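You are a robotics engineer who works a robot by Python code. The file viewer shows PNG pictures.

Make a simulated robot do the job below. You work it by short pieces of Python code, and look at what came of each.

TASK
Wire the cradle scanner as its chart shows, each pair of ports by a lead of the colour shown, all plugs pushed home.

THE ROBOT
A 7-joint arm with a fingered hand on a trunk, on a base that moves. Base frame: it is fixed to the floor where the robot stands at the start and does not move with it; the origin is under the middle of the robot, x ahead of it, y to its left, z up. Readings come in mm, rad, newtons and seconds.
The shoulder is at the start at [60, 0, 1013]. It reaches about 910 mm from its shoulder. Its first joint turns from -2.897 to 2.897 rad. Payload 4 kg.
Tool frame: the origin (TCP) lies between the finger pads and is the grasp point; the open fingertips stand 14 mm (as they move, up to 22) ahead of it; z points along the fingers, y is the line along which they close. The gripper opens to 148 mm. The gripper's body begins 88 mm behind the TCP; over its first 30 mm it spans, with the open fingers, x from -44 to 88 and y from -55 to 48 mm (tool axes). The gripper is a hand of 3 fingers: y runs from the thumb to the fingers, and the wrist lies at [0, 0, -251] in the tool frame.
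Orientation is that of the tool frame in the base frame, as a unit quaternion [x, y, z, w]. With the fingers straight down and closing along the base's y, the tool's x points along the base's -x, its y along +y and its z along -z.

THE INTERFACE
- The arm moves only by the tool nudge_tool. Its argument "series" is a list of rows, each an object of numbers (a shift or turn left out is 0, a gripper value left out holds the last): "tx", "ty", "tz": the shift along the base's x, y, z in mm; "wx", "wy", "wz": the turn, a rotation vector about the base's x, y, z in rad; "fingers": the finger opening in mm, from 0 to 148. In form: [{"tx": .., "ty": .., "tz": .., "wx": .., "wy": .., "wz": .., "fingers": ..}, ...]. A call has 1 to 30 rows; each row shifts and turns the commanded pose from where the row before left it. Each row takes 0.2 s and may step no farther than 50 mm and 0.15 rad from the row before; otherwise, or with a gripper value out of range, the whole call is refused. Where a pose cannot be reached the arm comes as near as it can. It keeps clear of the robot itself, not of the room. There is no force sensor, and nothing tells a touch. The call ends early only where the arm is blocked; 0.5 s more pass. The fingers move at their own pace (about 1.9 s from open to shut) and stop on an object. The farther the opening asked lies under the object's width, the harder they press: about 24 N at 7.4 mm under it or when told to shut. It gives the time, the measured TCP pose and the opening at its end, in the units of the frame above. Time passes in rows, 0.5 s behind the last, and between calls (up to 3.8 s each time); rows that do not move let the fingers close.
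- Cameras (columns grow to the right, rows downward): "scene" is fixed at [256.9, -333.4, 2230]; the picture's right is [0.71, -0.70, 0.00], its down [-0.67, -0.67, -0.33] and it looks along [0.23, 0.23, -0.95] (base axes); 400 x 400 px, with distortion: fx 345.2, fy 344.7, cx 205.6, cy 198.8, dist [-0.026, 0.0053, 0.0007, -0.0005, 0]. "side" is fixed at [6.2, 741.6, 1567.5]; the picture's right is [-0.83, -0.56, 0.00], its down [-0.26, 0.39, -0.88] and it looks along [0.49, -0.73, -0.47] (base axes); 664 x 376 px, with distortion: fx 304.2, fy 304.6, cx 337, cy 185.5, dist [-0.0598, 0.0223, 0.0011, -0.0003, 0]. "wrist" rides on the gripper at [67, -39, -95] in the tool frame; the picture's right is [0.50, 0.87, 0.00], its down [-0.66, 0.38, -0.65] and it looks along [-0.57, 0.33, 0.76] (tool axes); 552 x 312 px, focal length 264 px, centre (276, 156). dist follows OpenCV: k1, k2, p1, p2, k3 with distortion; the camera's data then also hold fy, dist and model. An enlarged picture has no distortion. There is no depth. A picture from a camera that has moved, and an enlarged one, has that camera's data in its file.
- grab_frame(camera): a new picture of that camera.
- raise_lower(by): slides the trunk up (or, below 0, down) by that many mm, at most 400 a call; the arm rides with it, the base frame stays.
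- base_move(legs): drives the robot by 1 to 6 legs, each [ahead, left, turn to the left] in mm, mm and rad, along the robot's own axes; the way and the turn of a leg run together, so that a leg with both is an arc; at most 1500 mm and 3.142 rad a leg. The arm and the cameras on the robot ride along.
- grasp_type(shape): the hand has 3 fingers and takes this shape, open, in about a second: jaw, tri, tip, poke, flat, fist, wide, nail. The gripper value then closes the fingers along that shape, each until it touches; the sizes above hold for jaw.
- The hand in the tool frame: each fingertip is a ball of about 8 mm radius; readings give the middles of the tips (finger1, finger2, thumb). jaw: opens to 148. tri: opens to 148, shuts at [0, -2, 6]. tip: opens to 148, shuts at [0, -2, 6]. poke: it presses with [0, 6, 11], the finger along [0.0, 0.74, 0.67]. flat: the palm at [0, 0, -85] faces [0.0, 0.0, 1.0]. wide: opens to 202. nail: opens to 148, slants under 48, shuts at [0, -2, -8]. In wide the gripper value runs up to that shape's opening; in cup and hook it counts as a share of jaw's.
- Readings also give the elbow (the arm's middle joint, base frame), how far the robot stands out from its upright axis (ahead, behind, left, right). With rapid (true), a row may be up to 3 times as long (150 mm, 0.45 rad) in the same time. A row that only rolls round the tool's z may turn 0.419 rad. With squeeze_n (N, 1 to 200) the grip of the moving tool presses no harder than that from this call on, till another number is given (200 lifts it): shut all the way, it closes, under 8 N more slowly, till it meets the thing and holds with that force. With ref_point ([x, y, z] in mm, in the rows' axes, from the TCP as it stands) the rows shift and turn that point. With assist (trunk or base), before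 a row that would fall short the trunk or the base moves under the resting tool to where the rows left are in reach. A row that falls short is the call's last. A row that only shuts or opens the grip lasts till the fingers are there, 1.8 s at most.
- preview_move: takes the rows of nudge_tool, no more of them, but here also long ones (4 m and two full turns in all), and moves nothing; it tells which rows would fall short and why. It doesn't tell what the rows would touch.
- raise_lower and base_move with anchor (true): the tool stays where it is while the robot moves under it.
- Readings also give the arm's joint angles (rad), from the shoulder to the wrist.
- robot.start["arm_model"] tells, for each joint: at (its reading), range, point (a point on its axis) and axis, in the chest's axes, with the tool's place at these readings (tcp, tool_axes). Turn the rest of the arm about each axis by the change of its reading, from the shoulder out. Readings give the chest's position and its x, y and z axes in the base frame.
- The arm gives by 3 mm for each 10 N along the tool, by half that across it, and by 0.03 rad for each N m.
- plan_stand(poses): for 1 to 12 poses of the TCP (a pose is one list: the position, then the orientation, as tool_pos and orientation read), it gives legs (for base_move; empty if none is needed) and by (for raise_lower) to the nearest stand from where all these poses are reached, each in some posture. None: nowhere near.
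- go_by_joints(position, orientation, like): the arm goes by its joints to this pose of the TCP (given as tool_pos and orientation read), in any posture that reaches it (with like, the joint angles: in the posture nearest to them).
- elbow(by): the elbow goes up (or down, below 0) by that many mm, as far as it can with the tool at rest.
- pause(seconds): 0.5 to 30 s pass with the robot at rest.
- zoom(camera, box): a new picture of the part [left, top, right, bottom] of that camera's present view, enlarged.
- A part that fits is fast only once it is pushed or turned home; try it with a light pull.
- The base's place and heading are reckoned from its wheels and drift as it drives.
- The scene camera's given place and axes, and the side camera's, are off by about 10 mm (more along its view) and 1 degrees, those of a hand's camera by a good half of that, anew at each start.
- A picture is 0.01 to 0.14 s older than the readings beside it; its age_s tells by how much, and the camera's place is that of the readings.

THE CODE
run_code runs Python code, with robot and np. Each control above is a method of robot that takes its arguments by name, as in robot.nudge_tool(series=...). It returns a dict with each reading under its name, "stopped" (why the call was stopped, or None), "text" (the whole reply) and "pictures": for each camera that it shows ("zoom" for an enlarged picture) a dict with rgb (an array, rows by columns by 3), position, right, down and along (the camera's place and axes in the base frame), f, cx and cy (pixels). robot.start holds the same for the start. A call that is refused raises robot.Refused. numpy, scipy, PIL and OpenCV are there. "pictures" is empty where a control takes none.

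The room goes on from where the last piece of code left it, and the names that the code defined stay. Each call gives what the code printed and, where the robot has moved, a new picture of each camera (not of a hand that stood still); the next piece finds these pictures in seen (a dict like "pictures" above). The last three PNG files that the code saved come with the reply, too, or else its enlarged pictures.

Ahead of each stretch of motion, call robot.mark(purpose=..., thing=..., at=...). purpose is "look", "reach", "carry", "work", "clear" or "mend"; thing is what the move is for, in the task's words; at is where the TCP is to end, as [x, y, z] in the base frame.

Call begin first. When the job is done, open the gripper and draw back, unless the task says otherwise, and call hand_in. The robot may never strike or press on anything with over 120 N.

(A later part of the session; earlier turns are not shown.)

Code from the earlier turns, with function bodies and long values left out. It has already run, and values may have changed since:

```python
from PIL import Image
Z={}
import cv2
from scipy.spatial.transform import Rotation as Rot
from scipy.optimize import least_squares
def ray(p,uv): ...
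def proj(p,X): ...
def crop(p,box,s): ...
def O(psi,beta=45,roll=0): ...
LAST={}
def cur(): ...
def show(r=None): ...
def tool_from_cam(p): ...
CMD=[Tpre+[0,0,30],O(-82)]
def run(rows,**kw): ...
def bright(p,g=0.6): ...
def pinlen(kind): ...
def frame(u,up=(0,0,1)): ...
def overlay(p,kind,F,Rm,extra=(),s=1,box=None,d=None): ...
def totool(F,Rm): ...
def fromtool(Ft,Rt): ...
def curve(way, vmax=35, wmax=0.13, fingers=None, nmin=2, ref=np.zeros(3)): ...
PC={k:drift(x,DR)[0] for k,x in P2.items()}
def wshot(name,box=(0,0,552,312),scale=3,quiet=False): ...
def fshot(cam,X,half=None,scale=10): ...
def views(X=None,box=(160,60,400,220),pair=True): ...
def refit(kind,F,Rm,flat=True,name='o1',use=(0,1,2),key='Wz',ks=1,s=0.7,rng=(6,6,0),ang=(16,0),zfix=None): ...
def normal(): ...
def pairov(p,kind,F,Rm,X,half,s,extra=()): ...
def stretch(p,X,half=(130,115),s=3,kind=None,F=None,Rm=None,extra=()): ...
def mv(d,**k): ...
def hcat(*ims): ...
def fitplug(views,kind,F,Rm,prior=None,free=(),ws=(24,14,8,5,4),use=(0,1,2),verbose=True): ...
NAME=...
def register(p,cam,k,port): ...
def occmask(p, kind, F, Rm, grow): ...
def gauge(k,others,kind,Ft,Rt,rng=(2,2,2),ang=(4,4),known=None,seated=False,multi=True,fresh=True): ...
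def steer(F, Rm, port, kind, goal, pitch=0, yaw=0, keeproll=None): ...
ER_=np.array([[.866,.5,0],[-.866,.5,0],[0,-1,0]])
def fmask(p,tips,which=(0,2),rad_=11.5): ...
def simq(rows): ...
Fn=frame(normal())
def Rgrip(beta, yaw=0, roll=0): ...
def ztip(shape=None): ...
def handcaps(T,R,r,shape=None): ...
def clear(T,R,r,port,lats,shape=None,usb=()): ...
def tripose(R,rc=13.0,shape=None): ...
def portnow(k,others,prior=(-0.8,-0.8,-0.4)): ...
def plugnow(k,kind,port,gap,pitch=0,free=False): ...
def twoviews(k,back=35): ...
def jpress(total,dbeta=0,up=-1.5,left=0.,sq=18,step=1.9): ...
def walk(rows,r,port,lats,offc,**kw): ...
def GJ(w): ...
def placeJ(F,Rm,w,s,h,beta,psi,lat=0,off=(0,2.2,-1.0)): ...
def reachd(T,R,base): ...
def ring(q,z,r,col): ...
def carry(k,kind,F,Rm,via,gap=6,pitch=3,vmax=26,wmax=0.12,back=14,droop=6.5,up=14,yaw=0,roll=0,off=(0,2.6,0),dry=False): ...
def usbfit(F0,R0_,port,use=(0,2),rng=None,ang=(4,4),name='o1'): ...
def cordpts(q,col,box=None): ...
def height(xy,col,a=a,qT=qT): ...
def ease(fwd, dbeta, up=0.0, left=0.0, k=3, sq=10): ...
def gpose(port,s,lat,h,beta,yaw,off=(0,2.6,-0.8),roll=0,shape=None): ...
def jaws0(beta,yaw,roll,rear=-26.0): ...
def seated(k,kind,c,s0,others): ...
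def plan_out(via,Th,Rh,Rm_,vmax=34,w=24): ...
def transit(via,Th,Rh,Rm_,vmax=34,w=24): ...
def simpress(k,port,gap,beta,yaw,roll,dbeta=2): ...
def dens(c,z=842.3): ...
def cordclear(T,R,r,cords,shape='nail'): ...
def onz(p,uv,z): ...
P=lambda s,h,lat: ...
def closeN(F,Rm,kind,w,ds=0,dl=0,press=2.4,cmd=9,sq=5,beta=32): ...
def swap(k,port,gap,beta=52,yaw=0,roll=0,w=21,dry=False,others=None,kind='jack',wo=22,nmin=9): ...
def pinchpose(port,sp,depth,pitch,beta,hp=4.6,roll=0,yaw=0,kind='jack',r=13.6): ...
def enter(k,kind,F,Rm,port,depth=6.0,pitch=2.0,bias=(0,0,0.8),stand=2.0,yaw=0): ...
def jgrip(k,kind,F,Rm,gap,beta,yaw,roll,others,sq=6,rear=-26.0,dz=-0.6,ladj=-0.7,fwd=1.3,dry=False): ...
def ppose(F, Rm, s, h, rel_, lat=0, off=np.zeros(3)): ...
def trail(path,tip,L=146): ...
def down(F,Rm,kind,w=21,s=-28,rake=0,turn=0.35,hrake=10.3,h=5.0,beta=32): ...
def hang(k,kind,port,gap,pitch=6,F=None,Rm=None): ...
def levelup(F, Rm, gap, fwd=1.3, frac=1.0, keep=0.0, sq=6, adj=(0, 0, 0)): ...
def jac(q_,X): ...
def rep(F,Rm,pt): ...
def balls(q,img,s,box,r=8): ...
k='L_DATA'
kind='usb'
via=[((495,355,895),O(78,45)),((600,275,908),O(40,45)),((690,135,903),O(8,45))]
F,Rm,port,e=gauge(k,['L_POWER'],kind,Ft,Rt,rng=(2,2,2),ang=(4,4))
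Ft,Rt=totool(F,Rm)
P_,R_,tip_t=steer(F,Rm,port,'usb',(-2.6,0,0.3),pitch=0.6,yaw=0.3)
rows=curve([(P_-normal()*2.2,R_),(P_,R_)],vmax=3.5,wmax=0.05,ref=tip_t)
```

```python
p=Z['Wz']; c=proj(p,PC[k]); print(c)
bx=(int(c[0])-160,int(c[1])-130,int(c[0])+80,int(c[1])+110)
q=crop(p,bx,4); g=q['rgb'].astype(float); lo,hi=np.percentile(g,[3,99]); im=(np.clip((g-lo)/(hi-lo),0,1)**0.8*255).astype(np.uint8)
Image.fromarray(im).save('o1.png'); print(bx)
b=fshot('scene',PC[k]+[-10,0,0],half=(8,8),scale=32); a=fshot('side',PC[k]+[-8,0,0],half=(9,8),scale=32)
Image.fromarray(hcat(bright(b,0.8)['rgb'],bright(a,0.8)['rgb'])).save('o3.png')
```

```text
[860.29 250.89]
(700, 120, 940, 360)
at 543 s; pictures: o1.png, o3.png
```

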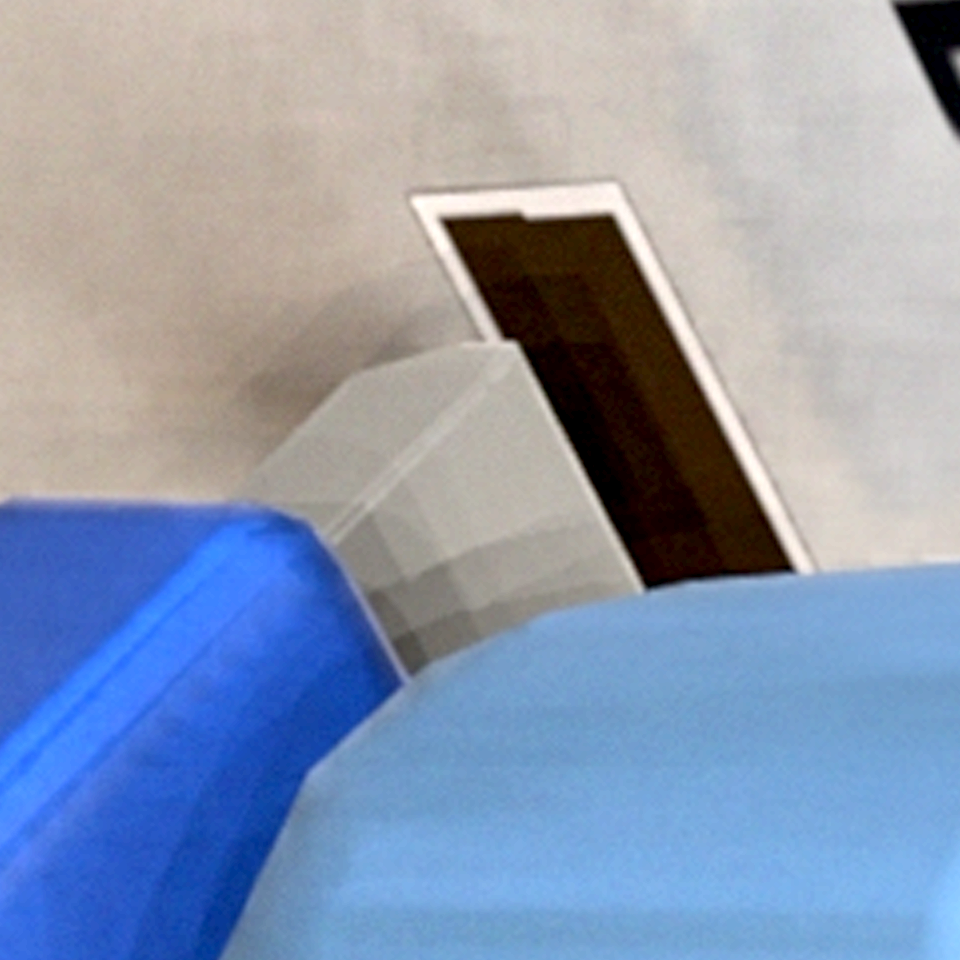

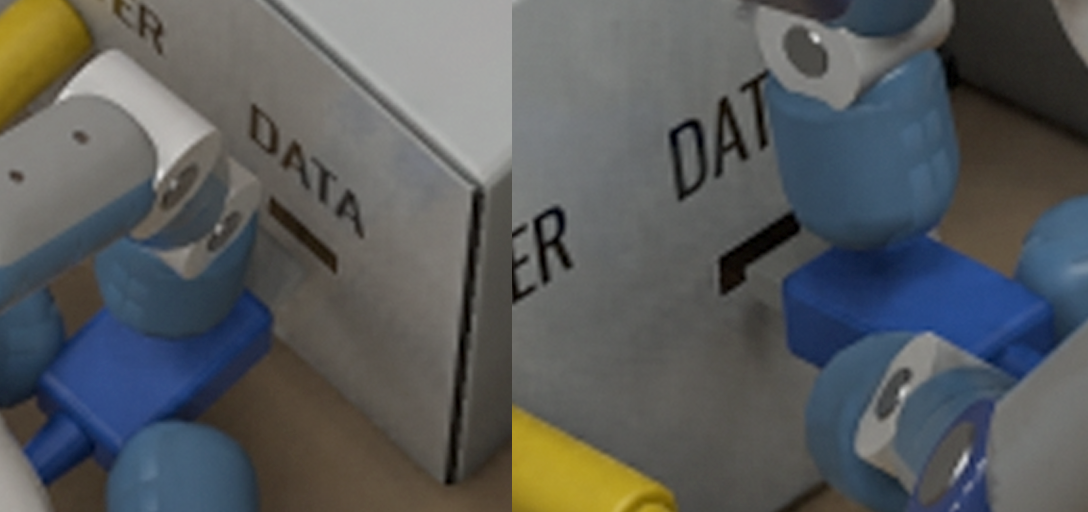

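```python
def slotray(k,p,c_top,c_bot,prior):
    f=lambda x: np.r_[proj(p,PC[k]+x+Fn@[0,6.35,2.85])-c_top,proj(p,PC[k]+x+Fn@[0,6.35,-2.85])-c_bot,(x-prior)/1.5]
    so=least_squares(f,np.zeros(3)); print('slot shift',so.x,so.fun[:4]); return ray(p,proj(p,PC[k]+so.x)),so.x
r_,sh=slotray(k,p,np.array([852.4,173.1]),np.array([809.9,173.9]),np.array([0.,1.0,0.3]))
gauge.rs={k:r_}
F,Rm,port,e=gauge(k,[],kind,Ft,Rt,rng=(1.5,1.5,1.5),ang=(2,4),fresh=False,known=(sh,1.))
```

```text
slot shift [0.96 1.41 0.15] [ 0.66 -0.77 -0.7   0.83]
fit n 116 med 0.74 in 0.63 {}
wrist TIP (in,left,up) [-5.64  1.24  3.26] yaw,pitch [-3.57 -3.94] roll -2.4
fit n 233 med 0.68 in 0.76 {}
three TIP (in,left,up) [-4.97  0.88  2.34] yaw,pitch [-2.72 -2.96] roll -0.7
shift [0.96 1.41 0.15] in tool [ 5.71  4.59 26.97] [0.5  0.42 0.76]
[[-13.    -0.45  19.15]
 [-26.28 -17.79   1.45]
 [-27.85  12.66   1.95]]
at 543 s; pictures: o2.png, o1.png
```

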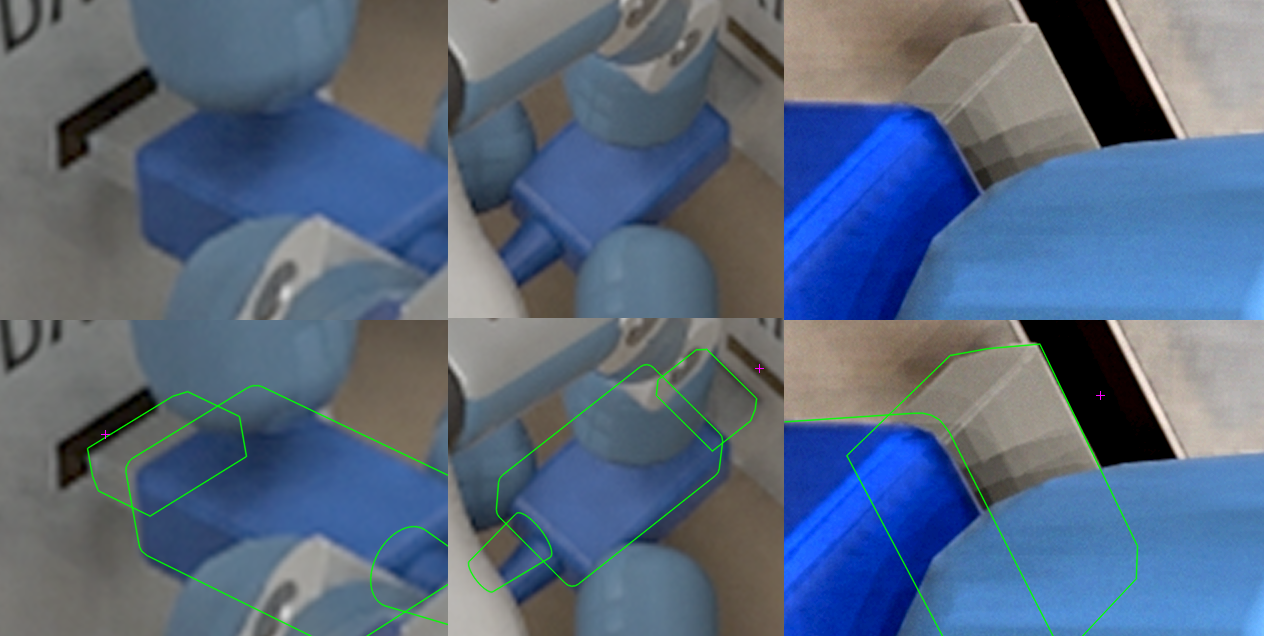

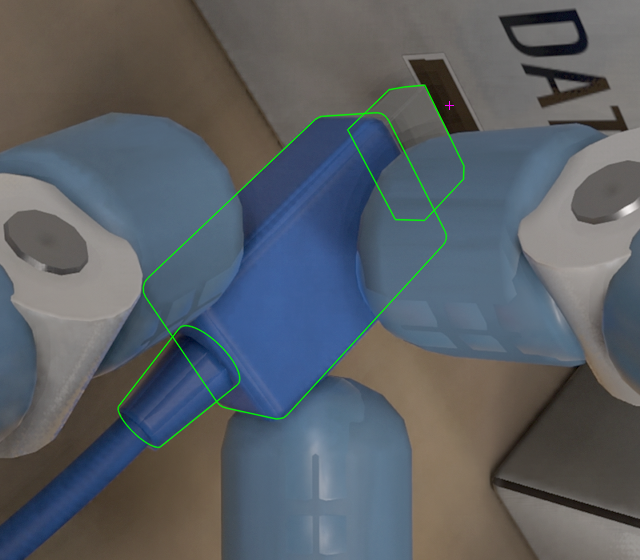

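```python
def check3(k,kind,F,Rm,port,fit=False):
    p=Z['Wz']; hD=register(Z['hD'],'side',k,port); hS=register(Z['hS'],'scene',k,port)
    if fit:
        F0,R0_=F.copy(),Rm.copy(); m=fmask(p,LAST['fingertips'])
        F,Rm=fitplug([(p,m,1)]+[(q,occmask(q,kind,F,Rm,0.5),0.5) for q in(hD,hS)],kind,F,Rm,prior=lambda F_,R_: np.r_[np.degrees(Rot.from_matrix(R0_.T@R_).as_rotvec())*1.0,(F_-F0)*0.5],ws=(6,5,4),use=(0,2))
    print('TIP',(F+Rm[:,0]*pinlen(kind)-port)@Fn,'yaw,pitch',np.degrees(Rm[:,0]@Fn)[1:],'roll',np.degrees(Rm[:,1]@Fn[:,2]).round(1))
    ims=[pairov(q,kind,F,Rm,X,hf,s_,[[port]]) for q,hf,s_,X in((hD,(56,40),4,F-normal()*4),(hS,(56,53),3,F-normal()*14))]; c=(F+port)/2
    ims.append(np.vstack([stretch(p,c,(120,80),2),stretch(p,c,(120,80),2,kind,F,Rm,[[port]])]))
    Image.fromarray(hcat(*ims)).save('o2.png'); return F,Rm
F,Rm=fromtool(Ft,Rt); check3(k,kind,F,Rm,port); Image.open('o2.png').save('o1.png')
F,Rm=check3(k,kind,F,Rm,port,fit=True)
```

```text
TIP [-4.06  0.62  1.04] yaw,pitch [0.11 0.32] roll 0.2
fit n 125 med 0.53 in 0.74 {}
TIP [-4.05  0.6   1.12] yaw,pitch [0.03 0.4 ] roll 0.1
at 543 s; pictures: o1.png, o2.png
```

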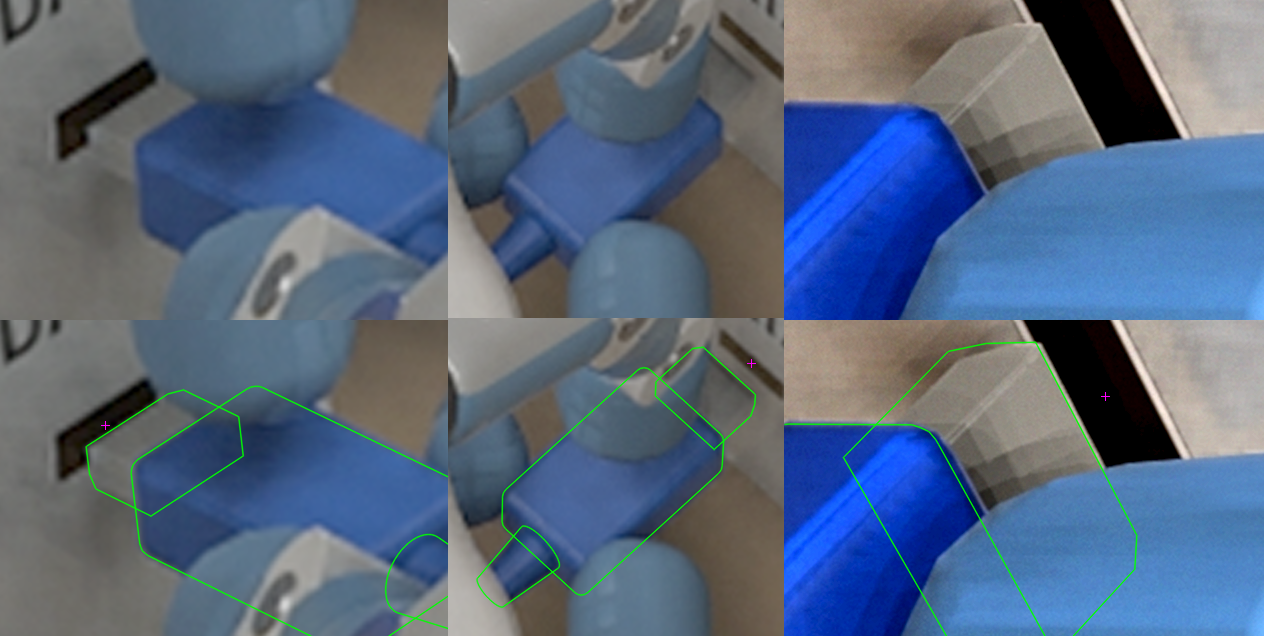

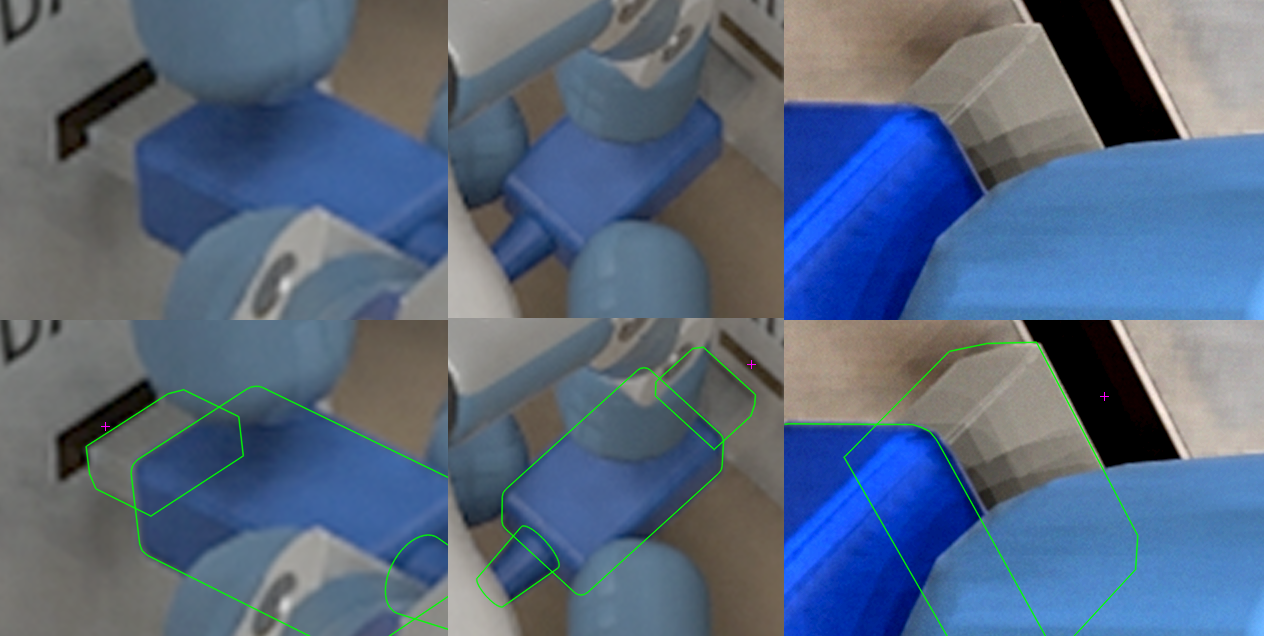

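```python
def zoomat(q,X,half,s,gam=0.8):
    c=proj(q,X); bx=(int(c[0])-half,int(c[1])-half,int(c[0])+half,int(c[1])+half); r=crop(q,bx,s); g=r['rgb'].astype(float); lo,hi=np.percentile(g,[2,99.5]); r['rgb']=(np.clip((g-lo)/(hi-lo),0,1)**gam*255).astype(np.uint8); return r
ar=zoomat(register(a,'side',k,port),port-normal()*3,90,3); br=zoomat(register(b,'scene',k,port),port-normal()*3,90,3)
def dots(q,P,col=(255,0,255)):
    im=np.ascontiguousarray(q['rgb']).copy()
    for X in P: uv=proj(q,X); cv2.circle(im,(int(uv[0]),int(uv[1])),3,col,-1)
    return im
P=[port+Fn@[0,y*6.35,z*2.85] for y in(1,-1) for z in(1,-1)]+[F+Rm@[9,y*5.4,1.7] for y in(1,-1)]+[F+Rm@[-0.4,y*8.1,5.1] for y in(1,-1)]
Image.fromarray(hcat(dots(ar,P),dots(br,P))).save('o1.png')
wr=zoomat(p,port,120,3); Image.fromarray(dots(wr,P)).save('o3.png')
```

```text
at 543 s; pictures: o1.png, o3.png
```

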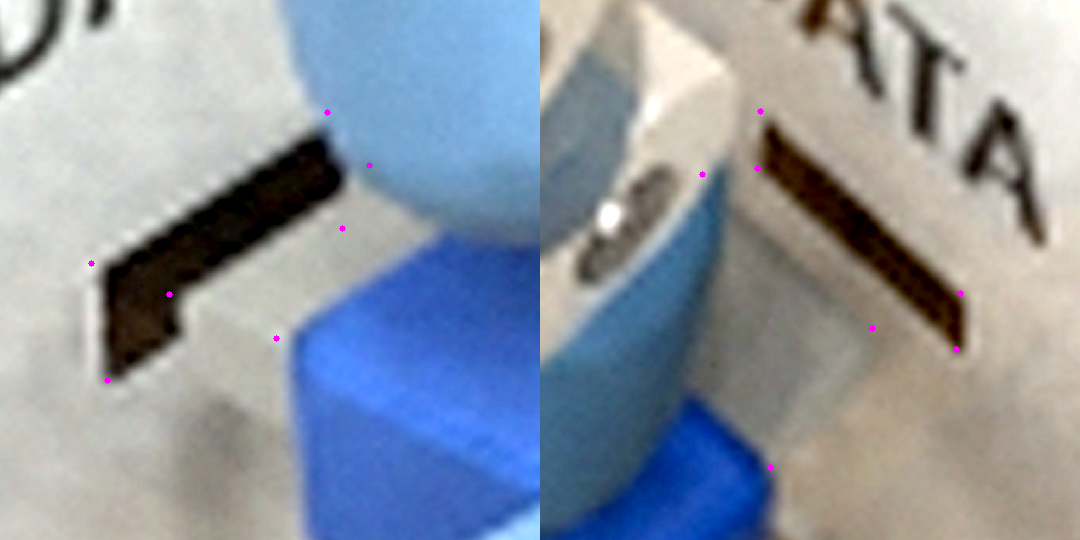

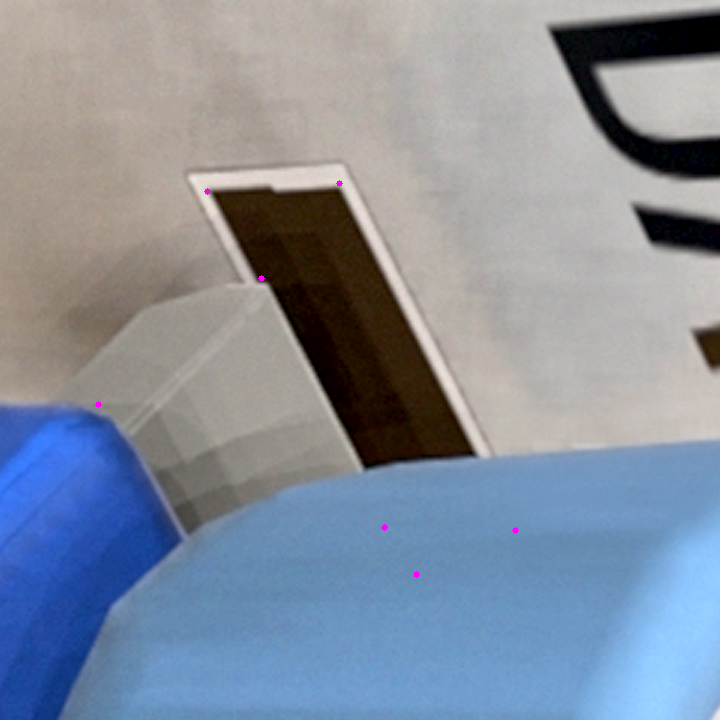

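```python
Ft,Rt=totool(F+Fn@np.array([0.15,-0.2,-0.3]),Rm)
robot.mark(purpose='work',thing='blue lead plug into '+NAME[k],at=(CMD[0]+Fn@np.array([7.5,-0.3,-0.8])).tolist())
run([mv((1.4,-0.3,-0.6)),mv((1.5,0,-0.2))]); show()
views(X=PC[k]-normal()*15,pair=False); p=Z['Wz']
Fa,Ra=fromtool(Ft,Rt)
wr=zoomat(p,port,120,3)
P=[port+Fn@[0,y*6.35,z*2.85] for y in(1,-1) for z in(1,-1)]+[Fa+Ra@[9,y*5.4,1.7] for y in(1,-1)]
Image.fromarray(dots(wr,P)).save('o3.png')
b=fshot('scene',PC[k]+[-10,0,0],half=(8,8),scale=32); a=fshot('side',PC[k]+[-8,0,0],half=(9,8),scale=32)
ar=zoomat(register(a,'side',k,port),port-normal()*3,90,3); br=zoomat(register(b,'scene',k,port),port-normal()*3,90,3)
Image.fromarray(hcat(dots(ar,P),dots(br,P))).save('o1.png'); print((Fa+Ra[:,0]*9-port)@Fn)
```

```text
cmd [733.    93.69 896.57] meas-cmd [-0.5   6.11 -2.77] [ 0.28  0.09 -0.28]
t 544.2 pos [732.5, 99.8, 893.8] w 18.9 tips [[11.7, 6.6, 4.7], [-16.3, 9.0, 4.5], [-0.1, -16.8, 5.8]] q [-14.  30.  28.  91. 111. -36. -39.] elbow [328.3, -121.7, 1188.0] base [80.3, -182.9, -0.001] chest [81.0, -181.3, 911.0]
camTCP-cmd [-0.62  5.87 -1.18] [ 0.22  0.08 -0.27]
[-0.98 -1.28 -0.13]
at 544 s; pictures: scene, wrist, side, o3.png, o1.png
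```

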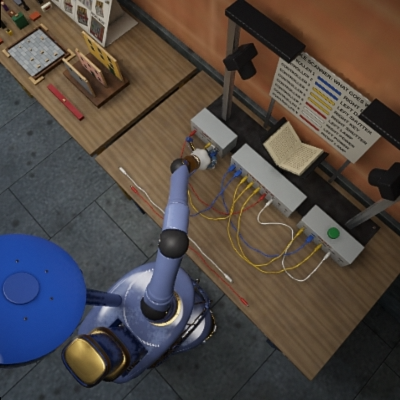

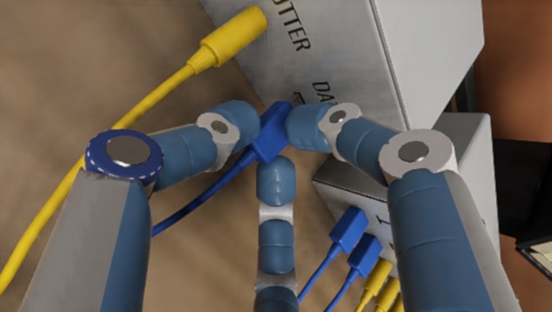

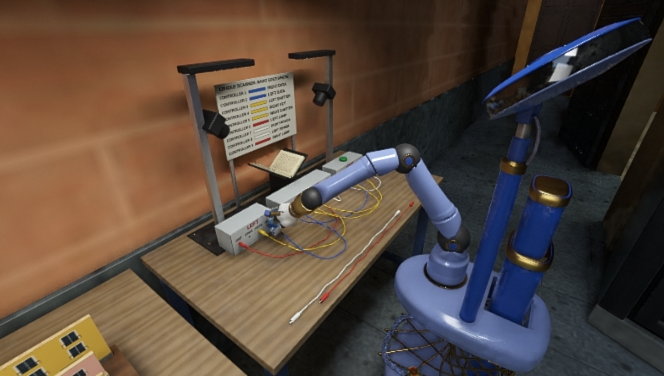

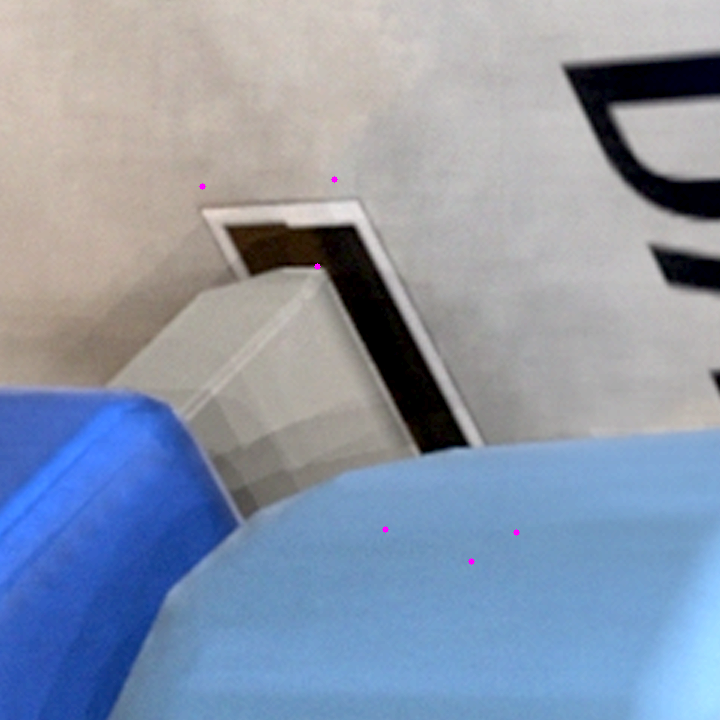

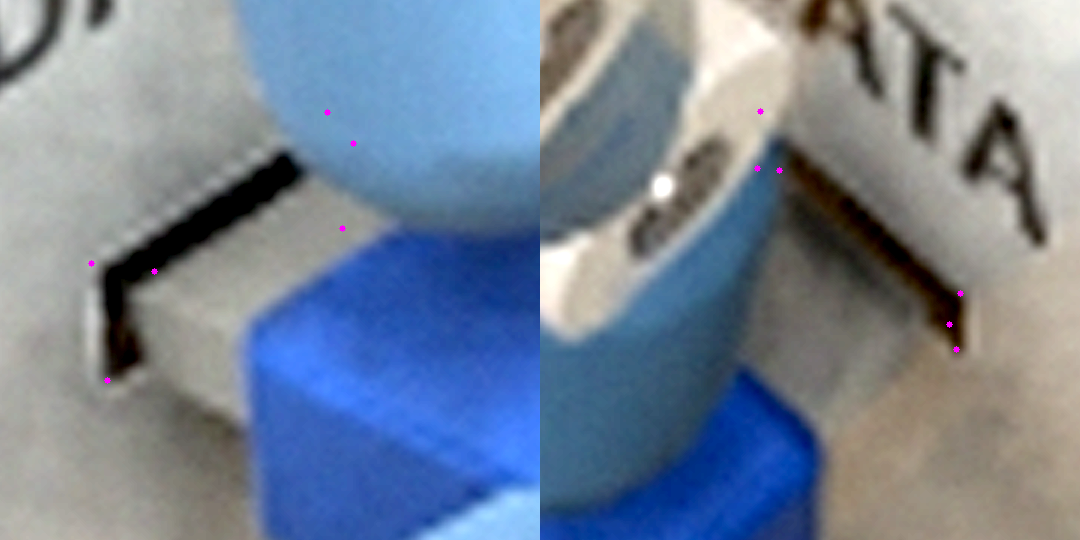

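```python
run([mv((1.3,-0.2,0)),mv((1.8,0,0)),mv((1.8,0,-0.2))]); show()
views(X=PC[k]-normal()*15,pair=False); p=Z['Wz']
Fa,Ra=fromtool(Ft,Rt); F,Rm=usbfit(Fa,Ra,port)
b=fshot('scene',PC[k]+[-16,0,0],half=(9,9),scale=30); a=fshot('side',PC[k]+[-14,0,0],half=(11,9),scale=30)
Image.fromarray(hcat(bright(b,0.8)['rgb'],bright(a,0.8)['rgb'])).save('o3.png')
```

```text
cmd [737.89  93.41 896.37] meas-cmd [-0.29  6.39 -1.27] [ 0.23  0.1  -0.18]
t 545.2 pos [737.6, 99.8, 895.1] w 19.9 tips [[11.2, 5.6, 3.0], [-15.7, 7.2, 5.2], [-0.1, -16.8, 5.8]] q [-14.  31.  28.  91. 111. -36. -40.] elbow [331.0, -120.4, 1182.2] base [80.2, -182.9, -0.001] chest [80.8, -181.3, 911.0]
camTCP-cmd [-1.64  5.68 -1.92] [ 0.28  0.05 -0.23]
fit n 87 med 0.76 in 0.63 {}
TIP [ 0.41 -1.8  -1.62] yaw,pitch [-5.18 -8.49] roll 0.6
[[-15.68  -0.4   19.35]
 [-24.27 -16.77  -0.38]
 [-27.35  11.68   0.51]]
at 545 s; pictures: scene, wrist, side, o1.png, o3.png
```

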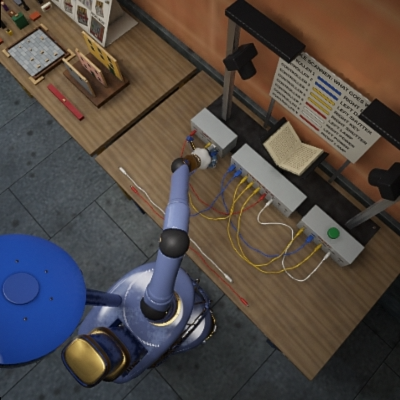

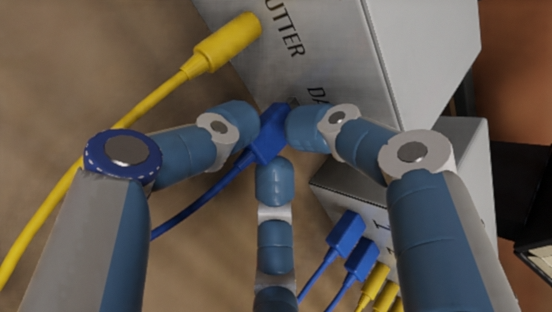

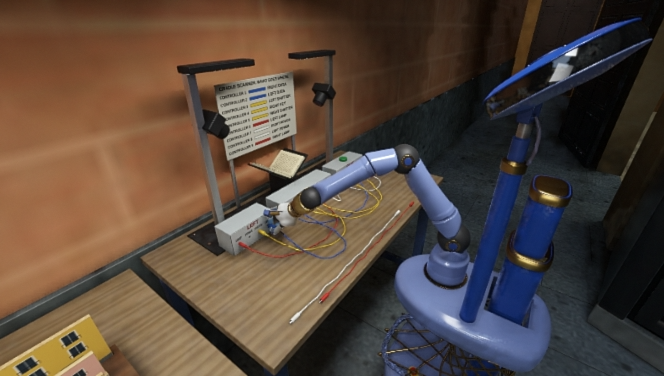

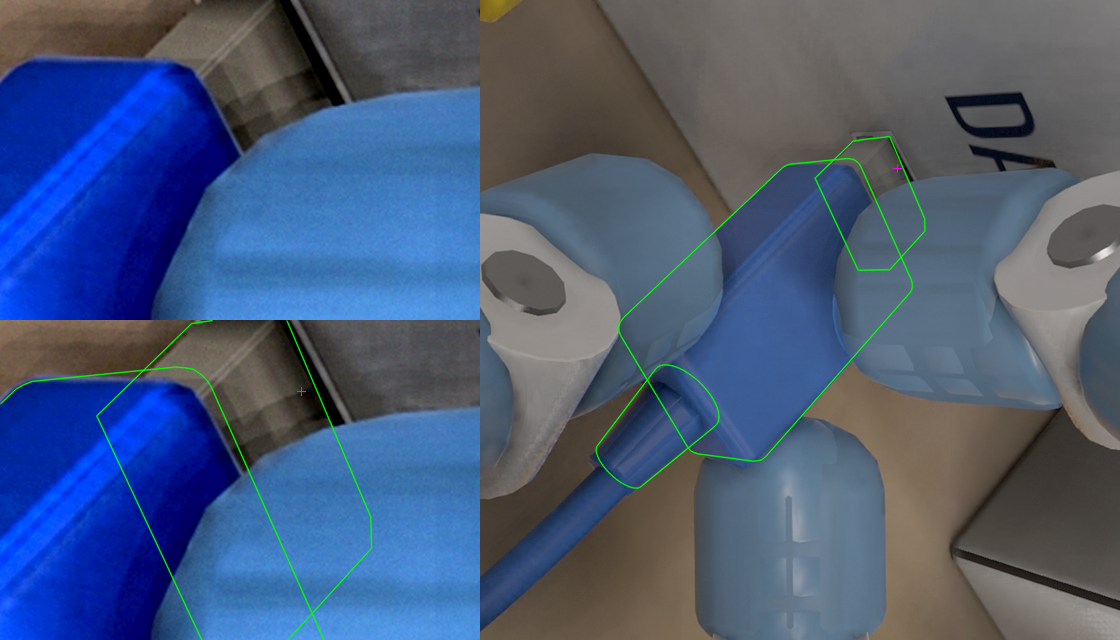

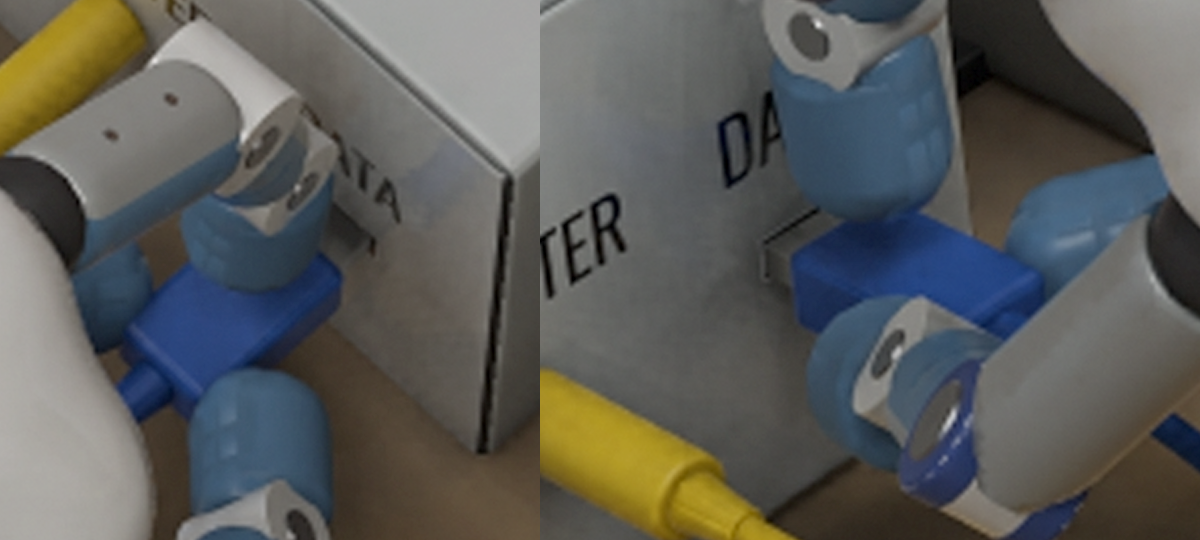

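```python
pt=port+Fn@np.array([-0.8,-1.5,-0.8])
Fi=pt-normal()*6.6
F2,R2,pt,gap=hang(k,'usb',pt,6.6,F=check3(k,kind,Fi,Fn@Rot.from_euler('zy',[-1,2],degrees=True).as_matrix(),pt,fit=True)[0],Rm=Fn@Rot.from_euler('zy',[-1,2],degrees=True).as_matrix())
Image.fromarray(overlay(Z['Wz'],'usb',F2,R2,extra=[[pt]],box=(300,100,1100,850),s=1)).save('o1.png')
```

```text
fit n 113 med 0.56 in 0.69 {}
TIP [ 2.13 -0.06 -0.84] yaw,pitch [-1.29 -2.2 ] roll 0.8
camTCP-cmd [-1.64  5.68 -1.92] [ 0.28  0.05 -0.23]
rim: score 0.23 gap 7.7 offset -0.4 0.4
ring 7.6999999999999975 [ 0.97 -0.48 -1.01]
fit n 117 med 0.52 in 0.74 {}
face [-7.55  0.32 -0.6 ] yaw,pitch [-1.23 -2.52] grip pt [-31.52   0.83   0.45]
[[-14.59   1.06  22.32]
 [-26.31 -14.47   3.55]
 [-27.29  14.11   4.84]]
at 545 s; pictures: o2.png, o1.png
```

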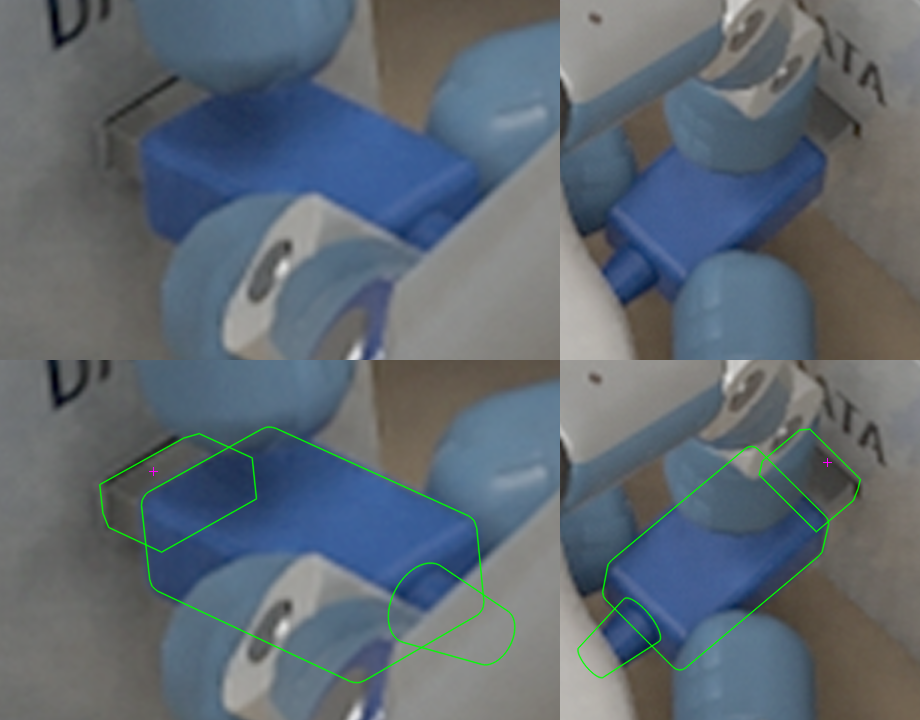

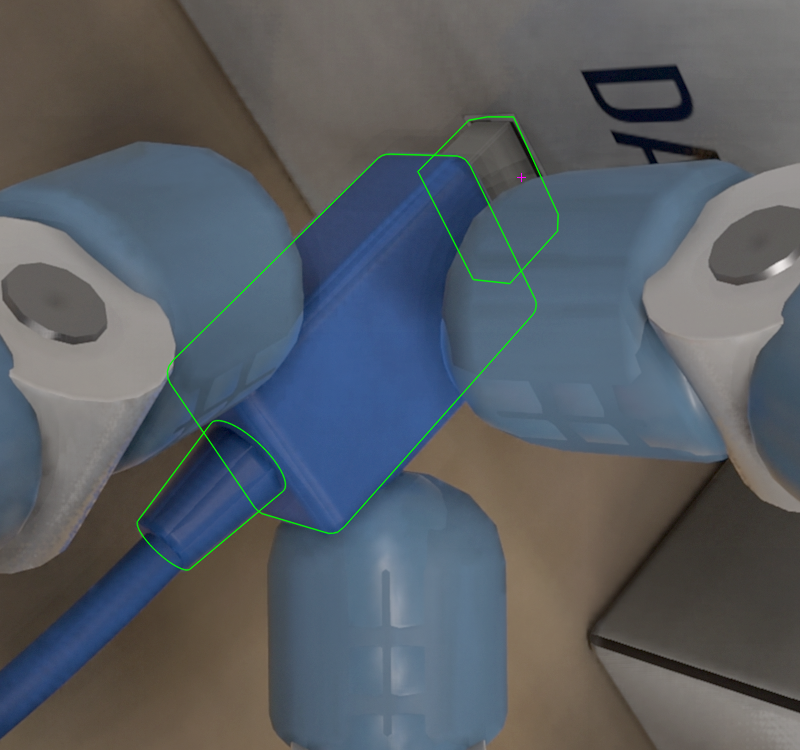

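```python
Ft,Rt=totool(F2,R2)
run([mv((0.3,-0.5,-1.2)),mv((1.2,-0.4,-0.8)),mv((1.5,0,-0.3))],squeeze_n=10); show()
wshot('Wz',(160,60,400,220),6)
F2,R2,pt,gap=hang(k,'usb',pt,5.5,F=pt-normal()*5.6,Rm=Fn.copy())
Image.fromarray(overlay(Z['Wz'],'usb',F2,R2,extra=[[pt]],box=(300,100,1100,850),s=1)).save('o1.png')
```

```text
cmd [740.88  92.46 894.07] meas-cmd [-3.38  7.04 -0.97] [ 0.1   0.18 -0.24]
t 546.1 pos [737.5, 99.5, 893.1] w 16.8 tips [[2.9, 1.2, -0.5], [-15.1, 10.0, 4.9], [-0.2, -14.8, 4.9]] q [-13.  31.  28.  90. 111. -36. -40.] elbow [333.9, -123.8, 1183.2] base [80.2, -182.9, -0.001] chest [80.5, -181.3, 911.1]
camTCP-cmd [-2.13  6.62 -0.35] [ 0.23  0.15 -0.27]
camTCP-cmd [-2.13  6.62 -0.35] [ 0.23  0.15 -0.27]
rim: score 0.48 gap 6.6 offset 0.4 0.4
ring 6.599999999999998 [ 1.98 -0.1  -0.61]
fit n 114 med 0.48 in 0.87 {}
face [-5.73  0.02 -0.43] yaw,pitch [ 1.76 -1.15] grip pt [-29.72  -0.72   0.06]
[[-23.14   1.18  16.72]
 [-26.13 -15.28   4.45]
 [-26.69  13.63   5.44]]
at 546 s; pictures: scene, wrist, side, o2.png, o1.png
```

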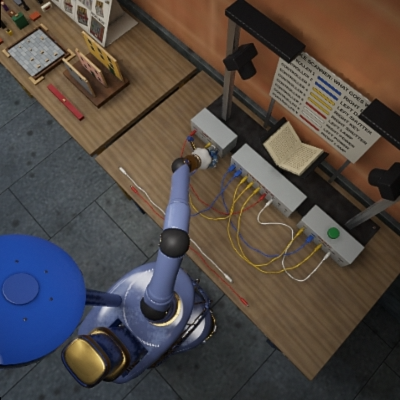

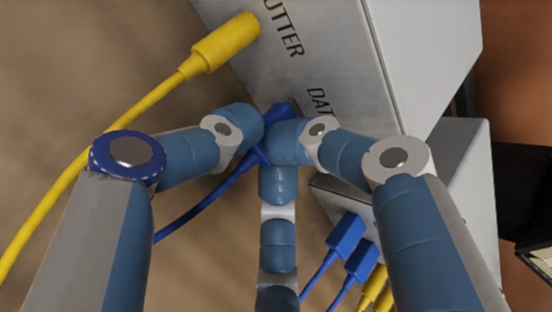

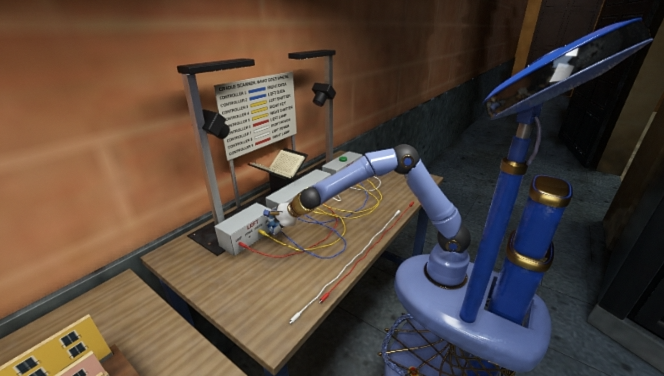

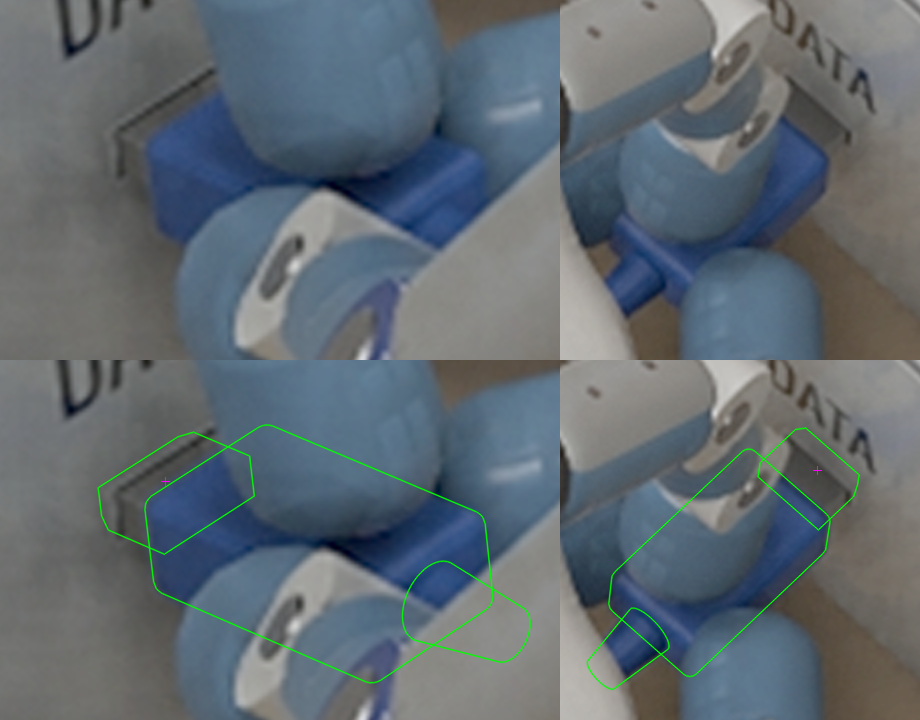

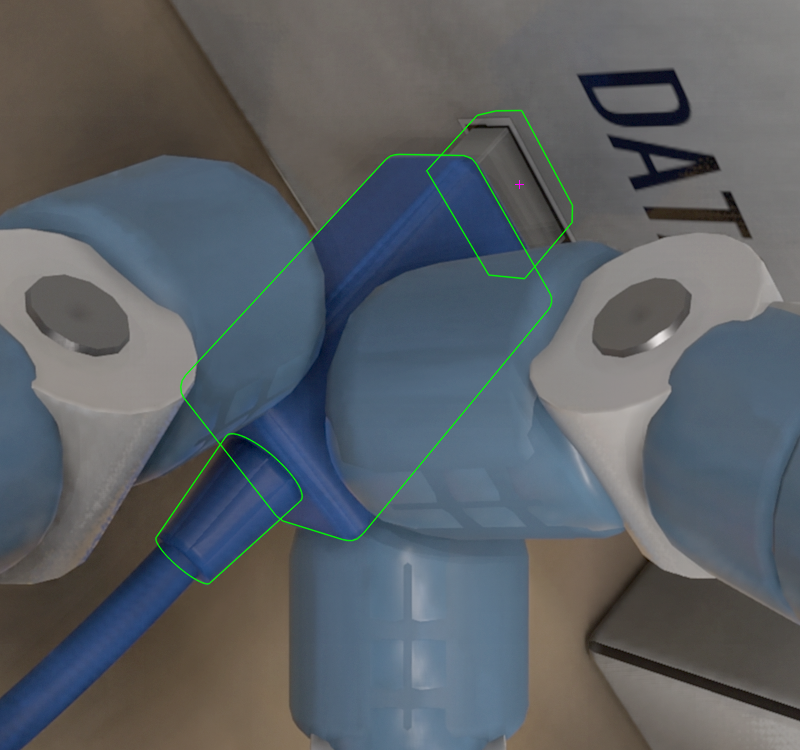

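```python
T,R=tool_from_cam(Z['Wz'])
Rg=Rgrip(50,0,0); G=pt+Fn@np.array([-5.9-29.3,0,1.2-1.3])
Tg=G-Rg@GJ(17); d=Tg-T+np.array([-2.0,0,0]); print(d, np.degrees(Rot.from_matrix(Rg@CMD[1].T).as_rotvec()))
Tc=CMD[0]+d
for dd,r_ in (((0,0,0),19),((6,0,1),16)): print(clear(Tg+Fn@np.array(dd,float),Rg,r_,pt,[45.5],'jaw'))
robot.mark(purpose='work',thing='blue lead plug: press it home in '+NAME[k],at=(Tc+normal()*9).tolist())
run([mv((-1.6,0,-0.6)),dict(fingers=24)]); run(curve([(Tc,Rg)],vmax=3,wmax=0.05)); show()
wshot('Wz',(160,60,400,220),6)
F,Rm=plugnow(k,'usb',pt,6.0,pitch=2)
F2,R2,pt,gap=hang(k,'usb',pt,6.0,F=F,Rm=Rm)
T,R=tool_from_cam(Z['Wz']); print('nominal tips',((T+(ER_*(24/2+7.7)+[0,0,6.])@R.T)-F2)@frame(R2[:,0]))
```

```text
[-6.29  0.03 -4.18] [-0.96 -3.16 -3.8 ]
{45.5: (10.0, 4.3), 'table': 30.1, 'panel': 9.4}
{45.5: (9.2, 6.6), 'table': 32.3, 'panel': 5.4}
cmd [739.28  92.49 893.47] meas-cmd [-1.28  5.91 -2.77] [ 0.26  0.   -0.17]
cmd [734.59  92.49 889.9 ] meas-cmd [-0.29  5.71 -2.5 ] [ 0.01  0.14 -0.2 ]
t 548.6 pos [734.3, 98.2, 887.4] w 23.8 tips [[17.2, 8.9, 6.2], [-17.7, 10.2, 5.7], [0.4, -20.3, 5.4]] q [-18.  31.  24.  92. 104. -39. -29.] elbow [325.4, -108.8, 1181.6] base [80.3, -182.9, -0.001] chest [81.1, -181.2, 911.0]
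camTCP-cmd [-0.67  5.96 -0.07] [ 0.09  0.13 -0.24]
fit n 114 med 0.67 in 0.79 {}
face [-7.86  1.34  1.96] yaw,pitch [-2.73 -1.28]
[[-10.4   -1.68  18.85]
 [-28.51 -21.05  -3.88]
 [-30.02  14.38  -3.34]]
camTCP-cmd [-0.67  5.96 -0.07] [ 0.09  0.13 -0.24]
rim: score 0.32 gap 6.0 offset 0.0 0.0
ring 5.999999999999998 [0.12 0.99 1.22]
fit n 187 med 0.56 in 0.8 {}
face [-5.98  0.14 -0.14] yaw,pitch [-3.09 -1.9 ] grip pt [-29.94   1.44   0.66]
[[-10.61  -1.6   19.  ]
 [-28.36 -21.09  -3.92]
 [-30.1   14.33  -3.4 ]]
nominal tips [[-10.51  -2.49  19.4 ]
 [-27.92 -20.44  -3.8 ]
 [-29.62  13.63  -3.81]]
at 549 s; pictures: scene, wrist, side, o1.png, o2.png
```

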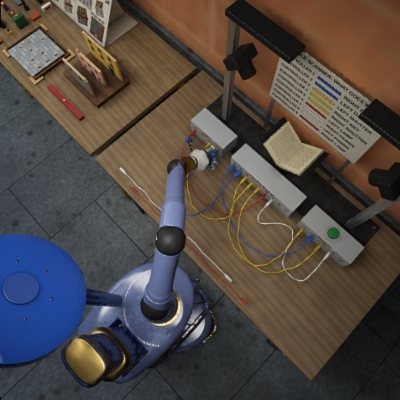

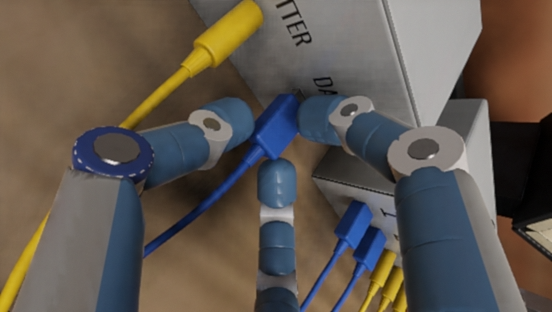

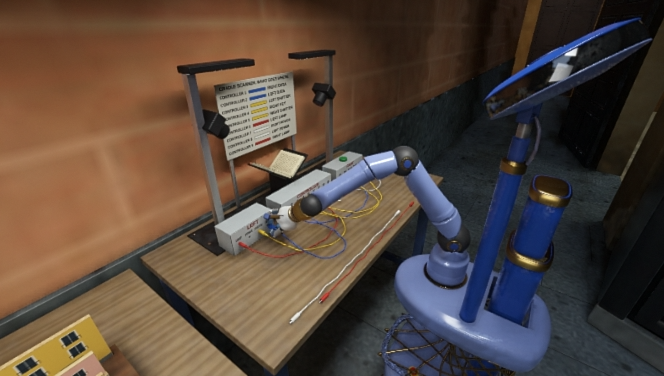

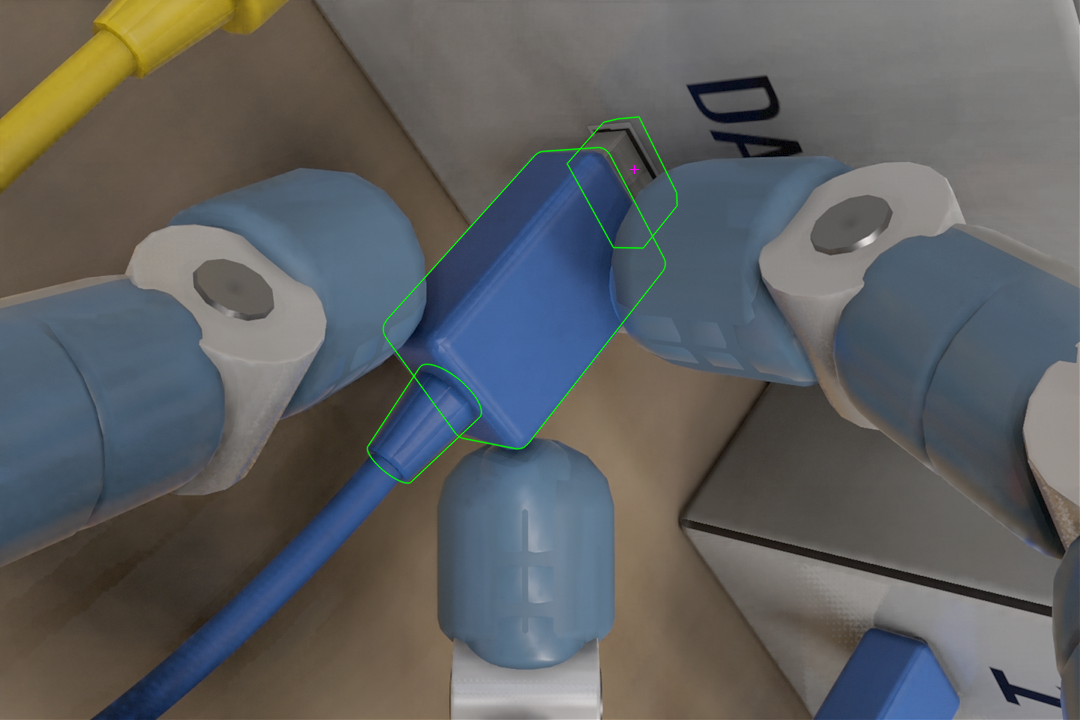

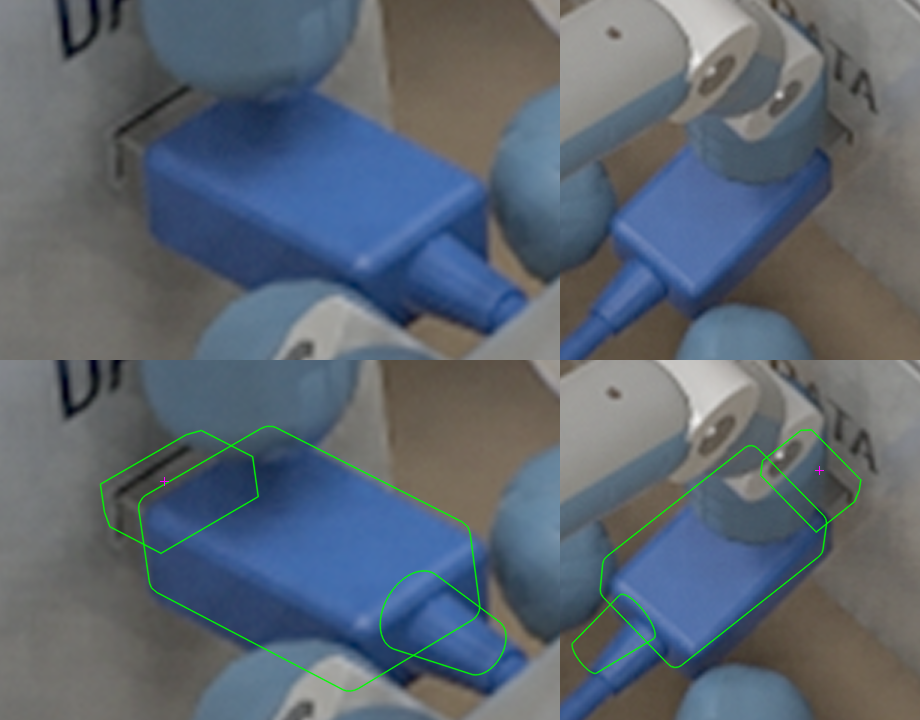

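```python
pt=PC[k]+np.array([0.6,0.0,0.0])
Rs=Fn@Rot.from_euler('zy',[1,-2.5],degrees=True).as_matrix()
F2,R2=check3(k,kind,pt-Rs[:,0]*5.8,Rs,pt,fit=False)
hD=register(Z['hD'],'side',k,pt); hS=register(Z['hS'],'scene',k,pt)
F2,R2=fitplug([(q_,occmask(q_,kind,F2,R2,0.5),0.5) for q_ in(hD,hS)],kind,F2,R2,prior=lambda F_,R_: np.r_[((F_+R_[:,0]*6-pt)@Fn)[1:]*1.0,np.degrees(R_[:,1]@Fn[:,2])*0.5],ws=(10,7,5,4),use=(0,2))
check3(k,kind,F2,R2,pt)
for nm,(T,R) in (('cam',tool_from_cam(Z['Wz'])),('meas',cur())): print(nm,((T+(ER_*(24/2+7.7)+[0,0,6.])@R.T)-F2)@frame(R2[:,0]))
```

```text
TIP [3.2  0.06 0.14] yaw,pitch [1.  2.5] roll -0.0
fit n 88 med 0.1 in 0.98 {}
TIP [ 3.81  0.08 -0.41] yaw,pitch [0.82 3.53] roll -1.9
cam [[ -9.93  -0.62  22.45]
 [-30.64 -17.29   1.07]
 [-30.01  16.82   1.08]]
meas [[ -9.7   -0.85  20.  ]
 [-30.4  -17.56  -1.36]
 [-29.8   16.55  -1.39]]
at 549 s; pictures: o2.png
```

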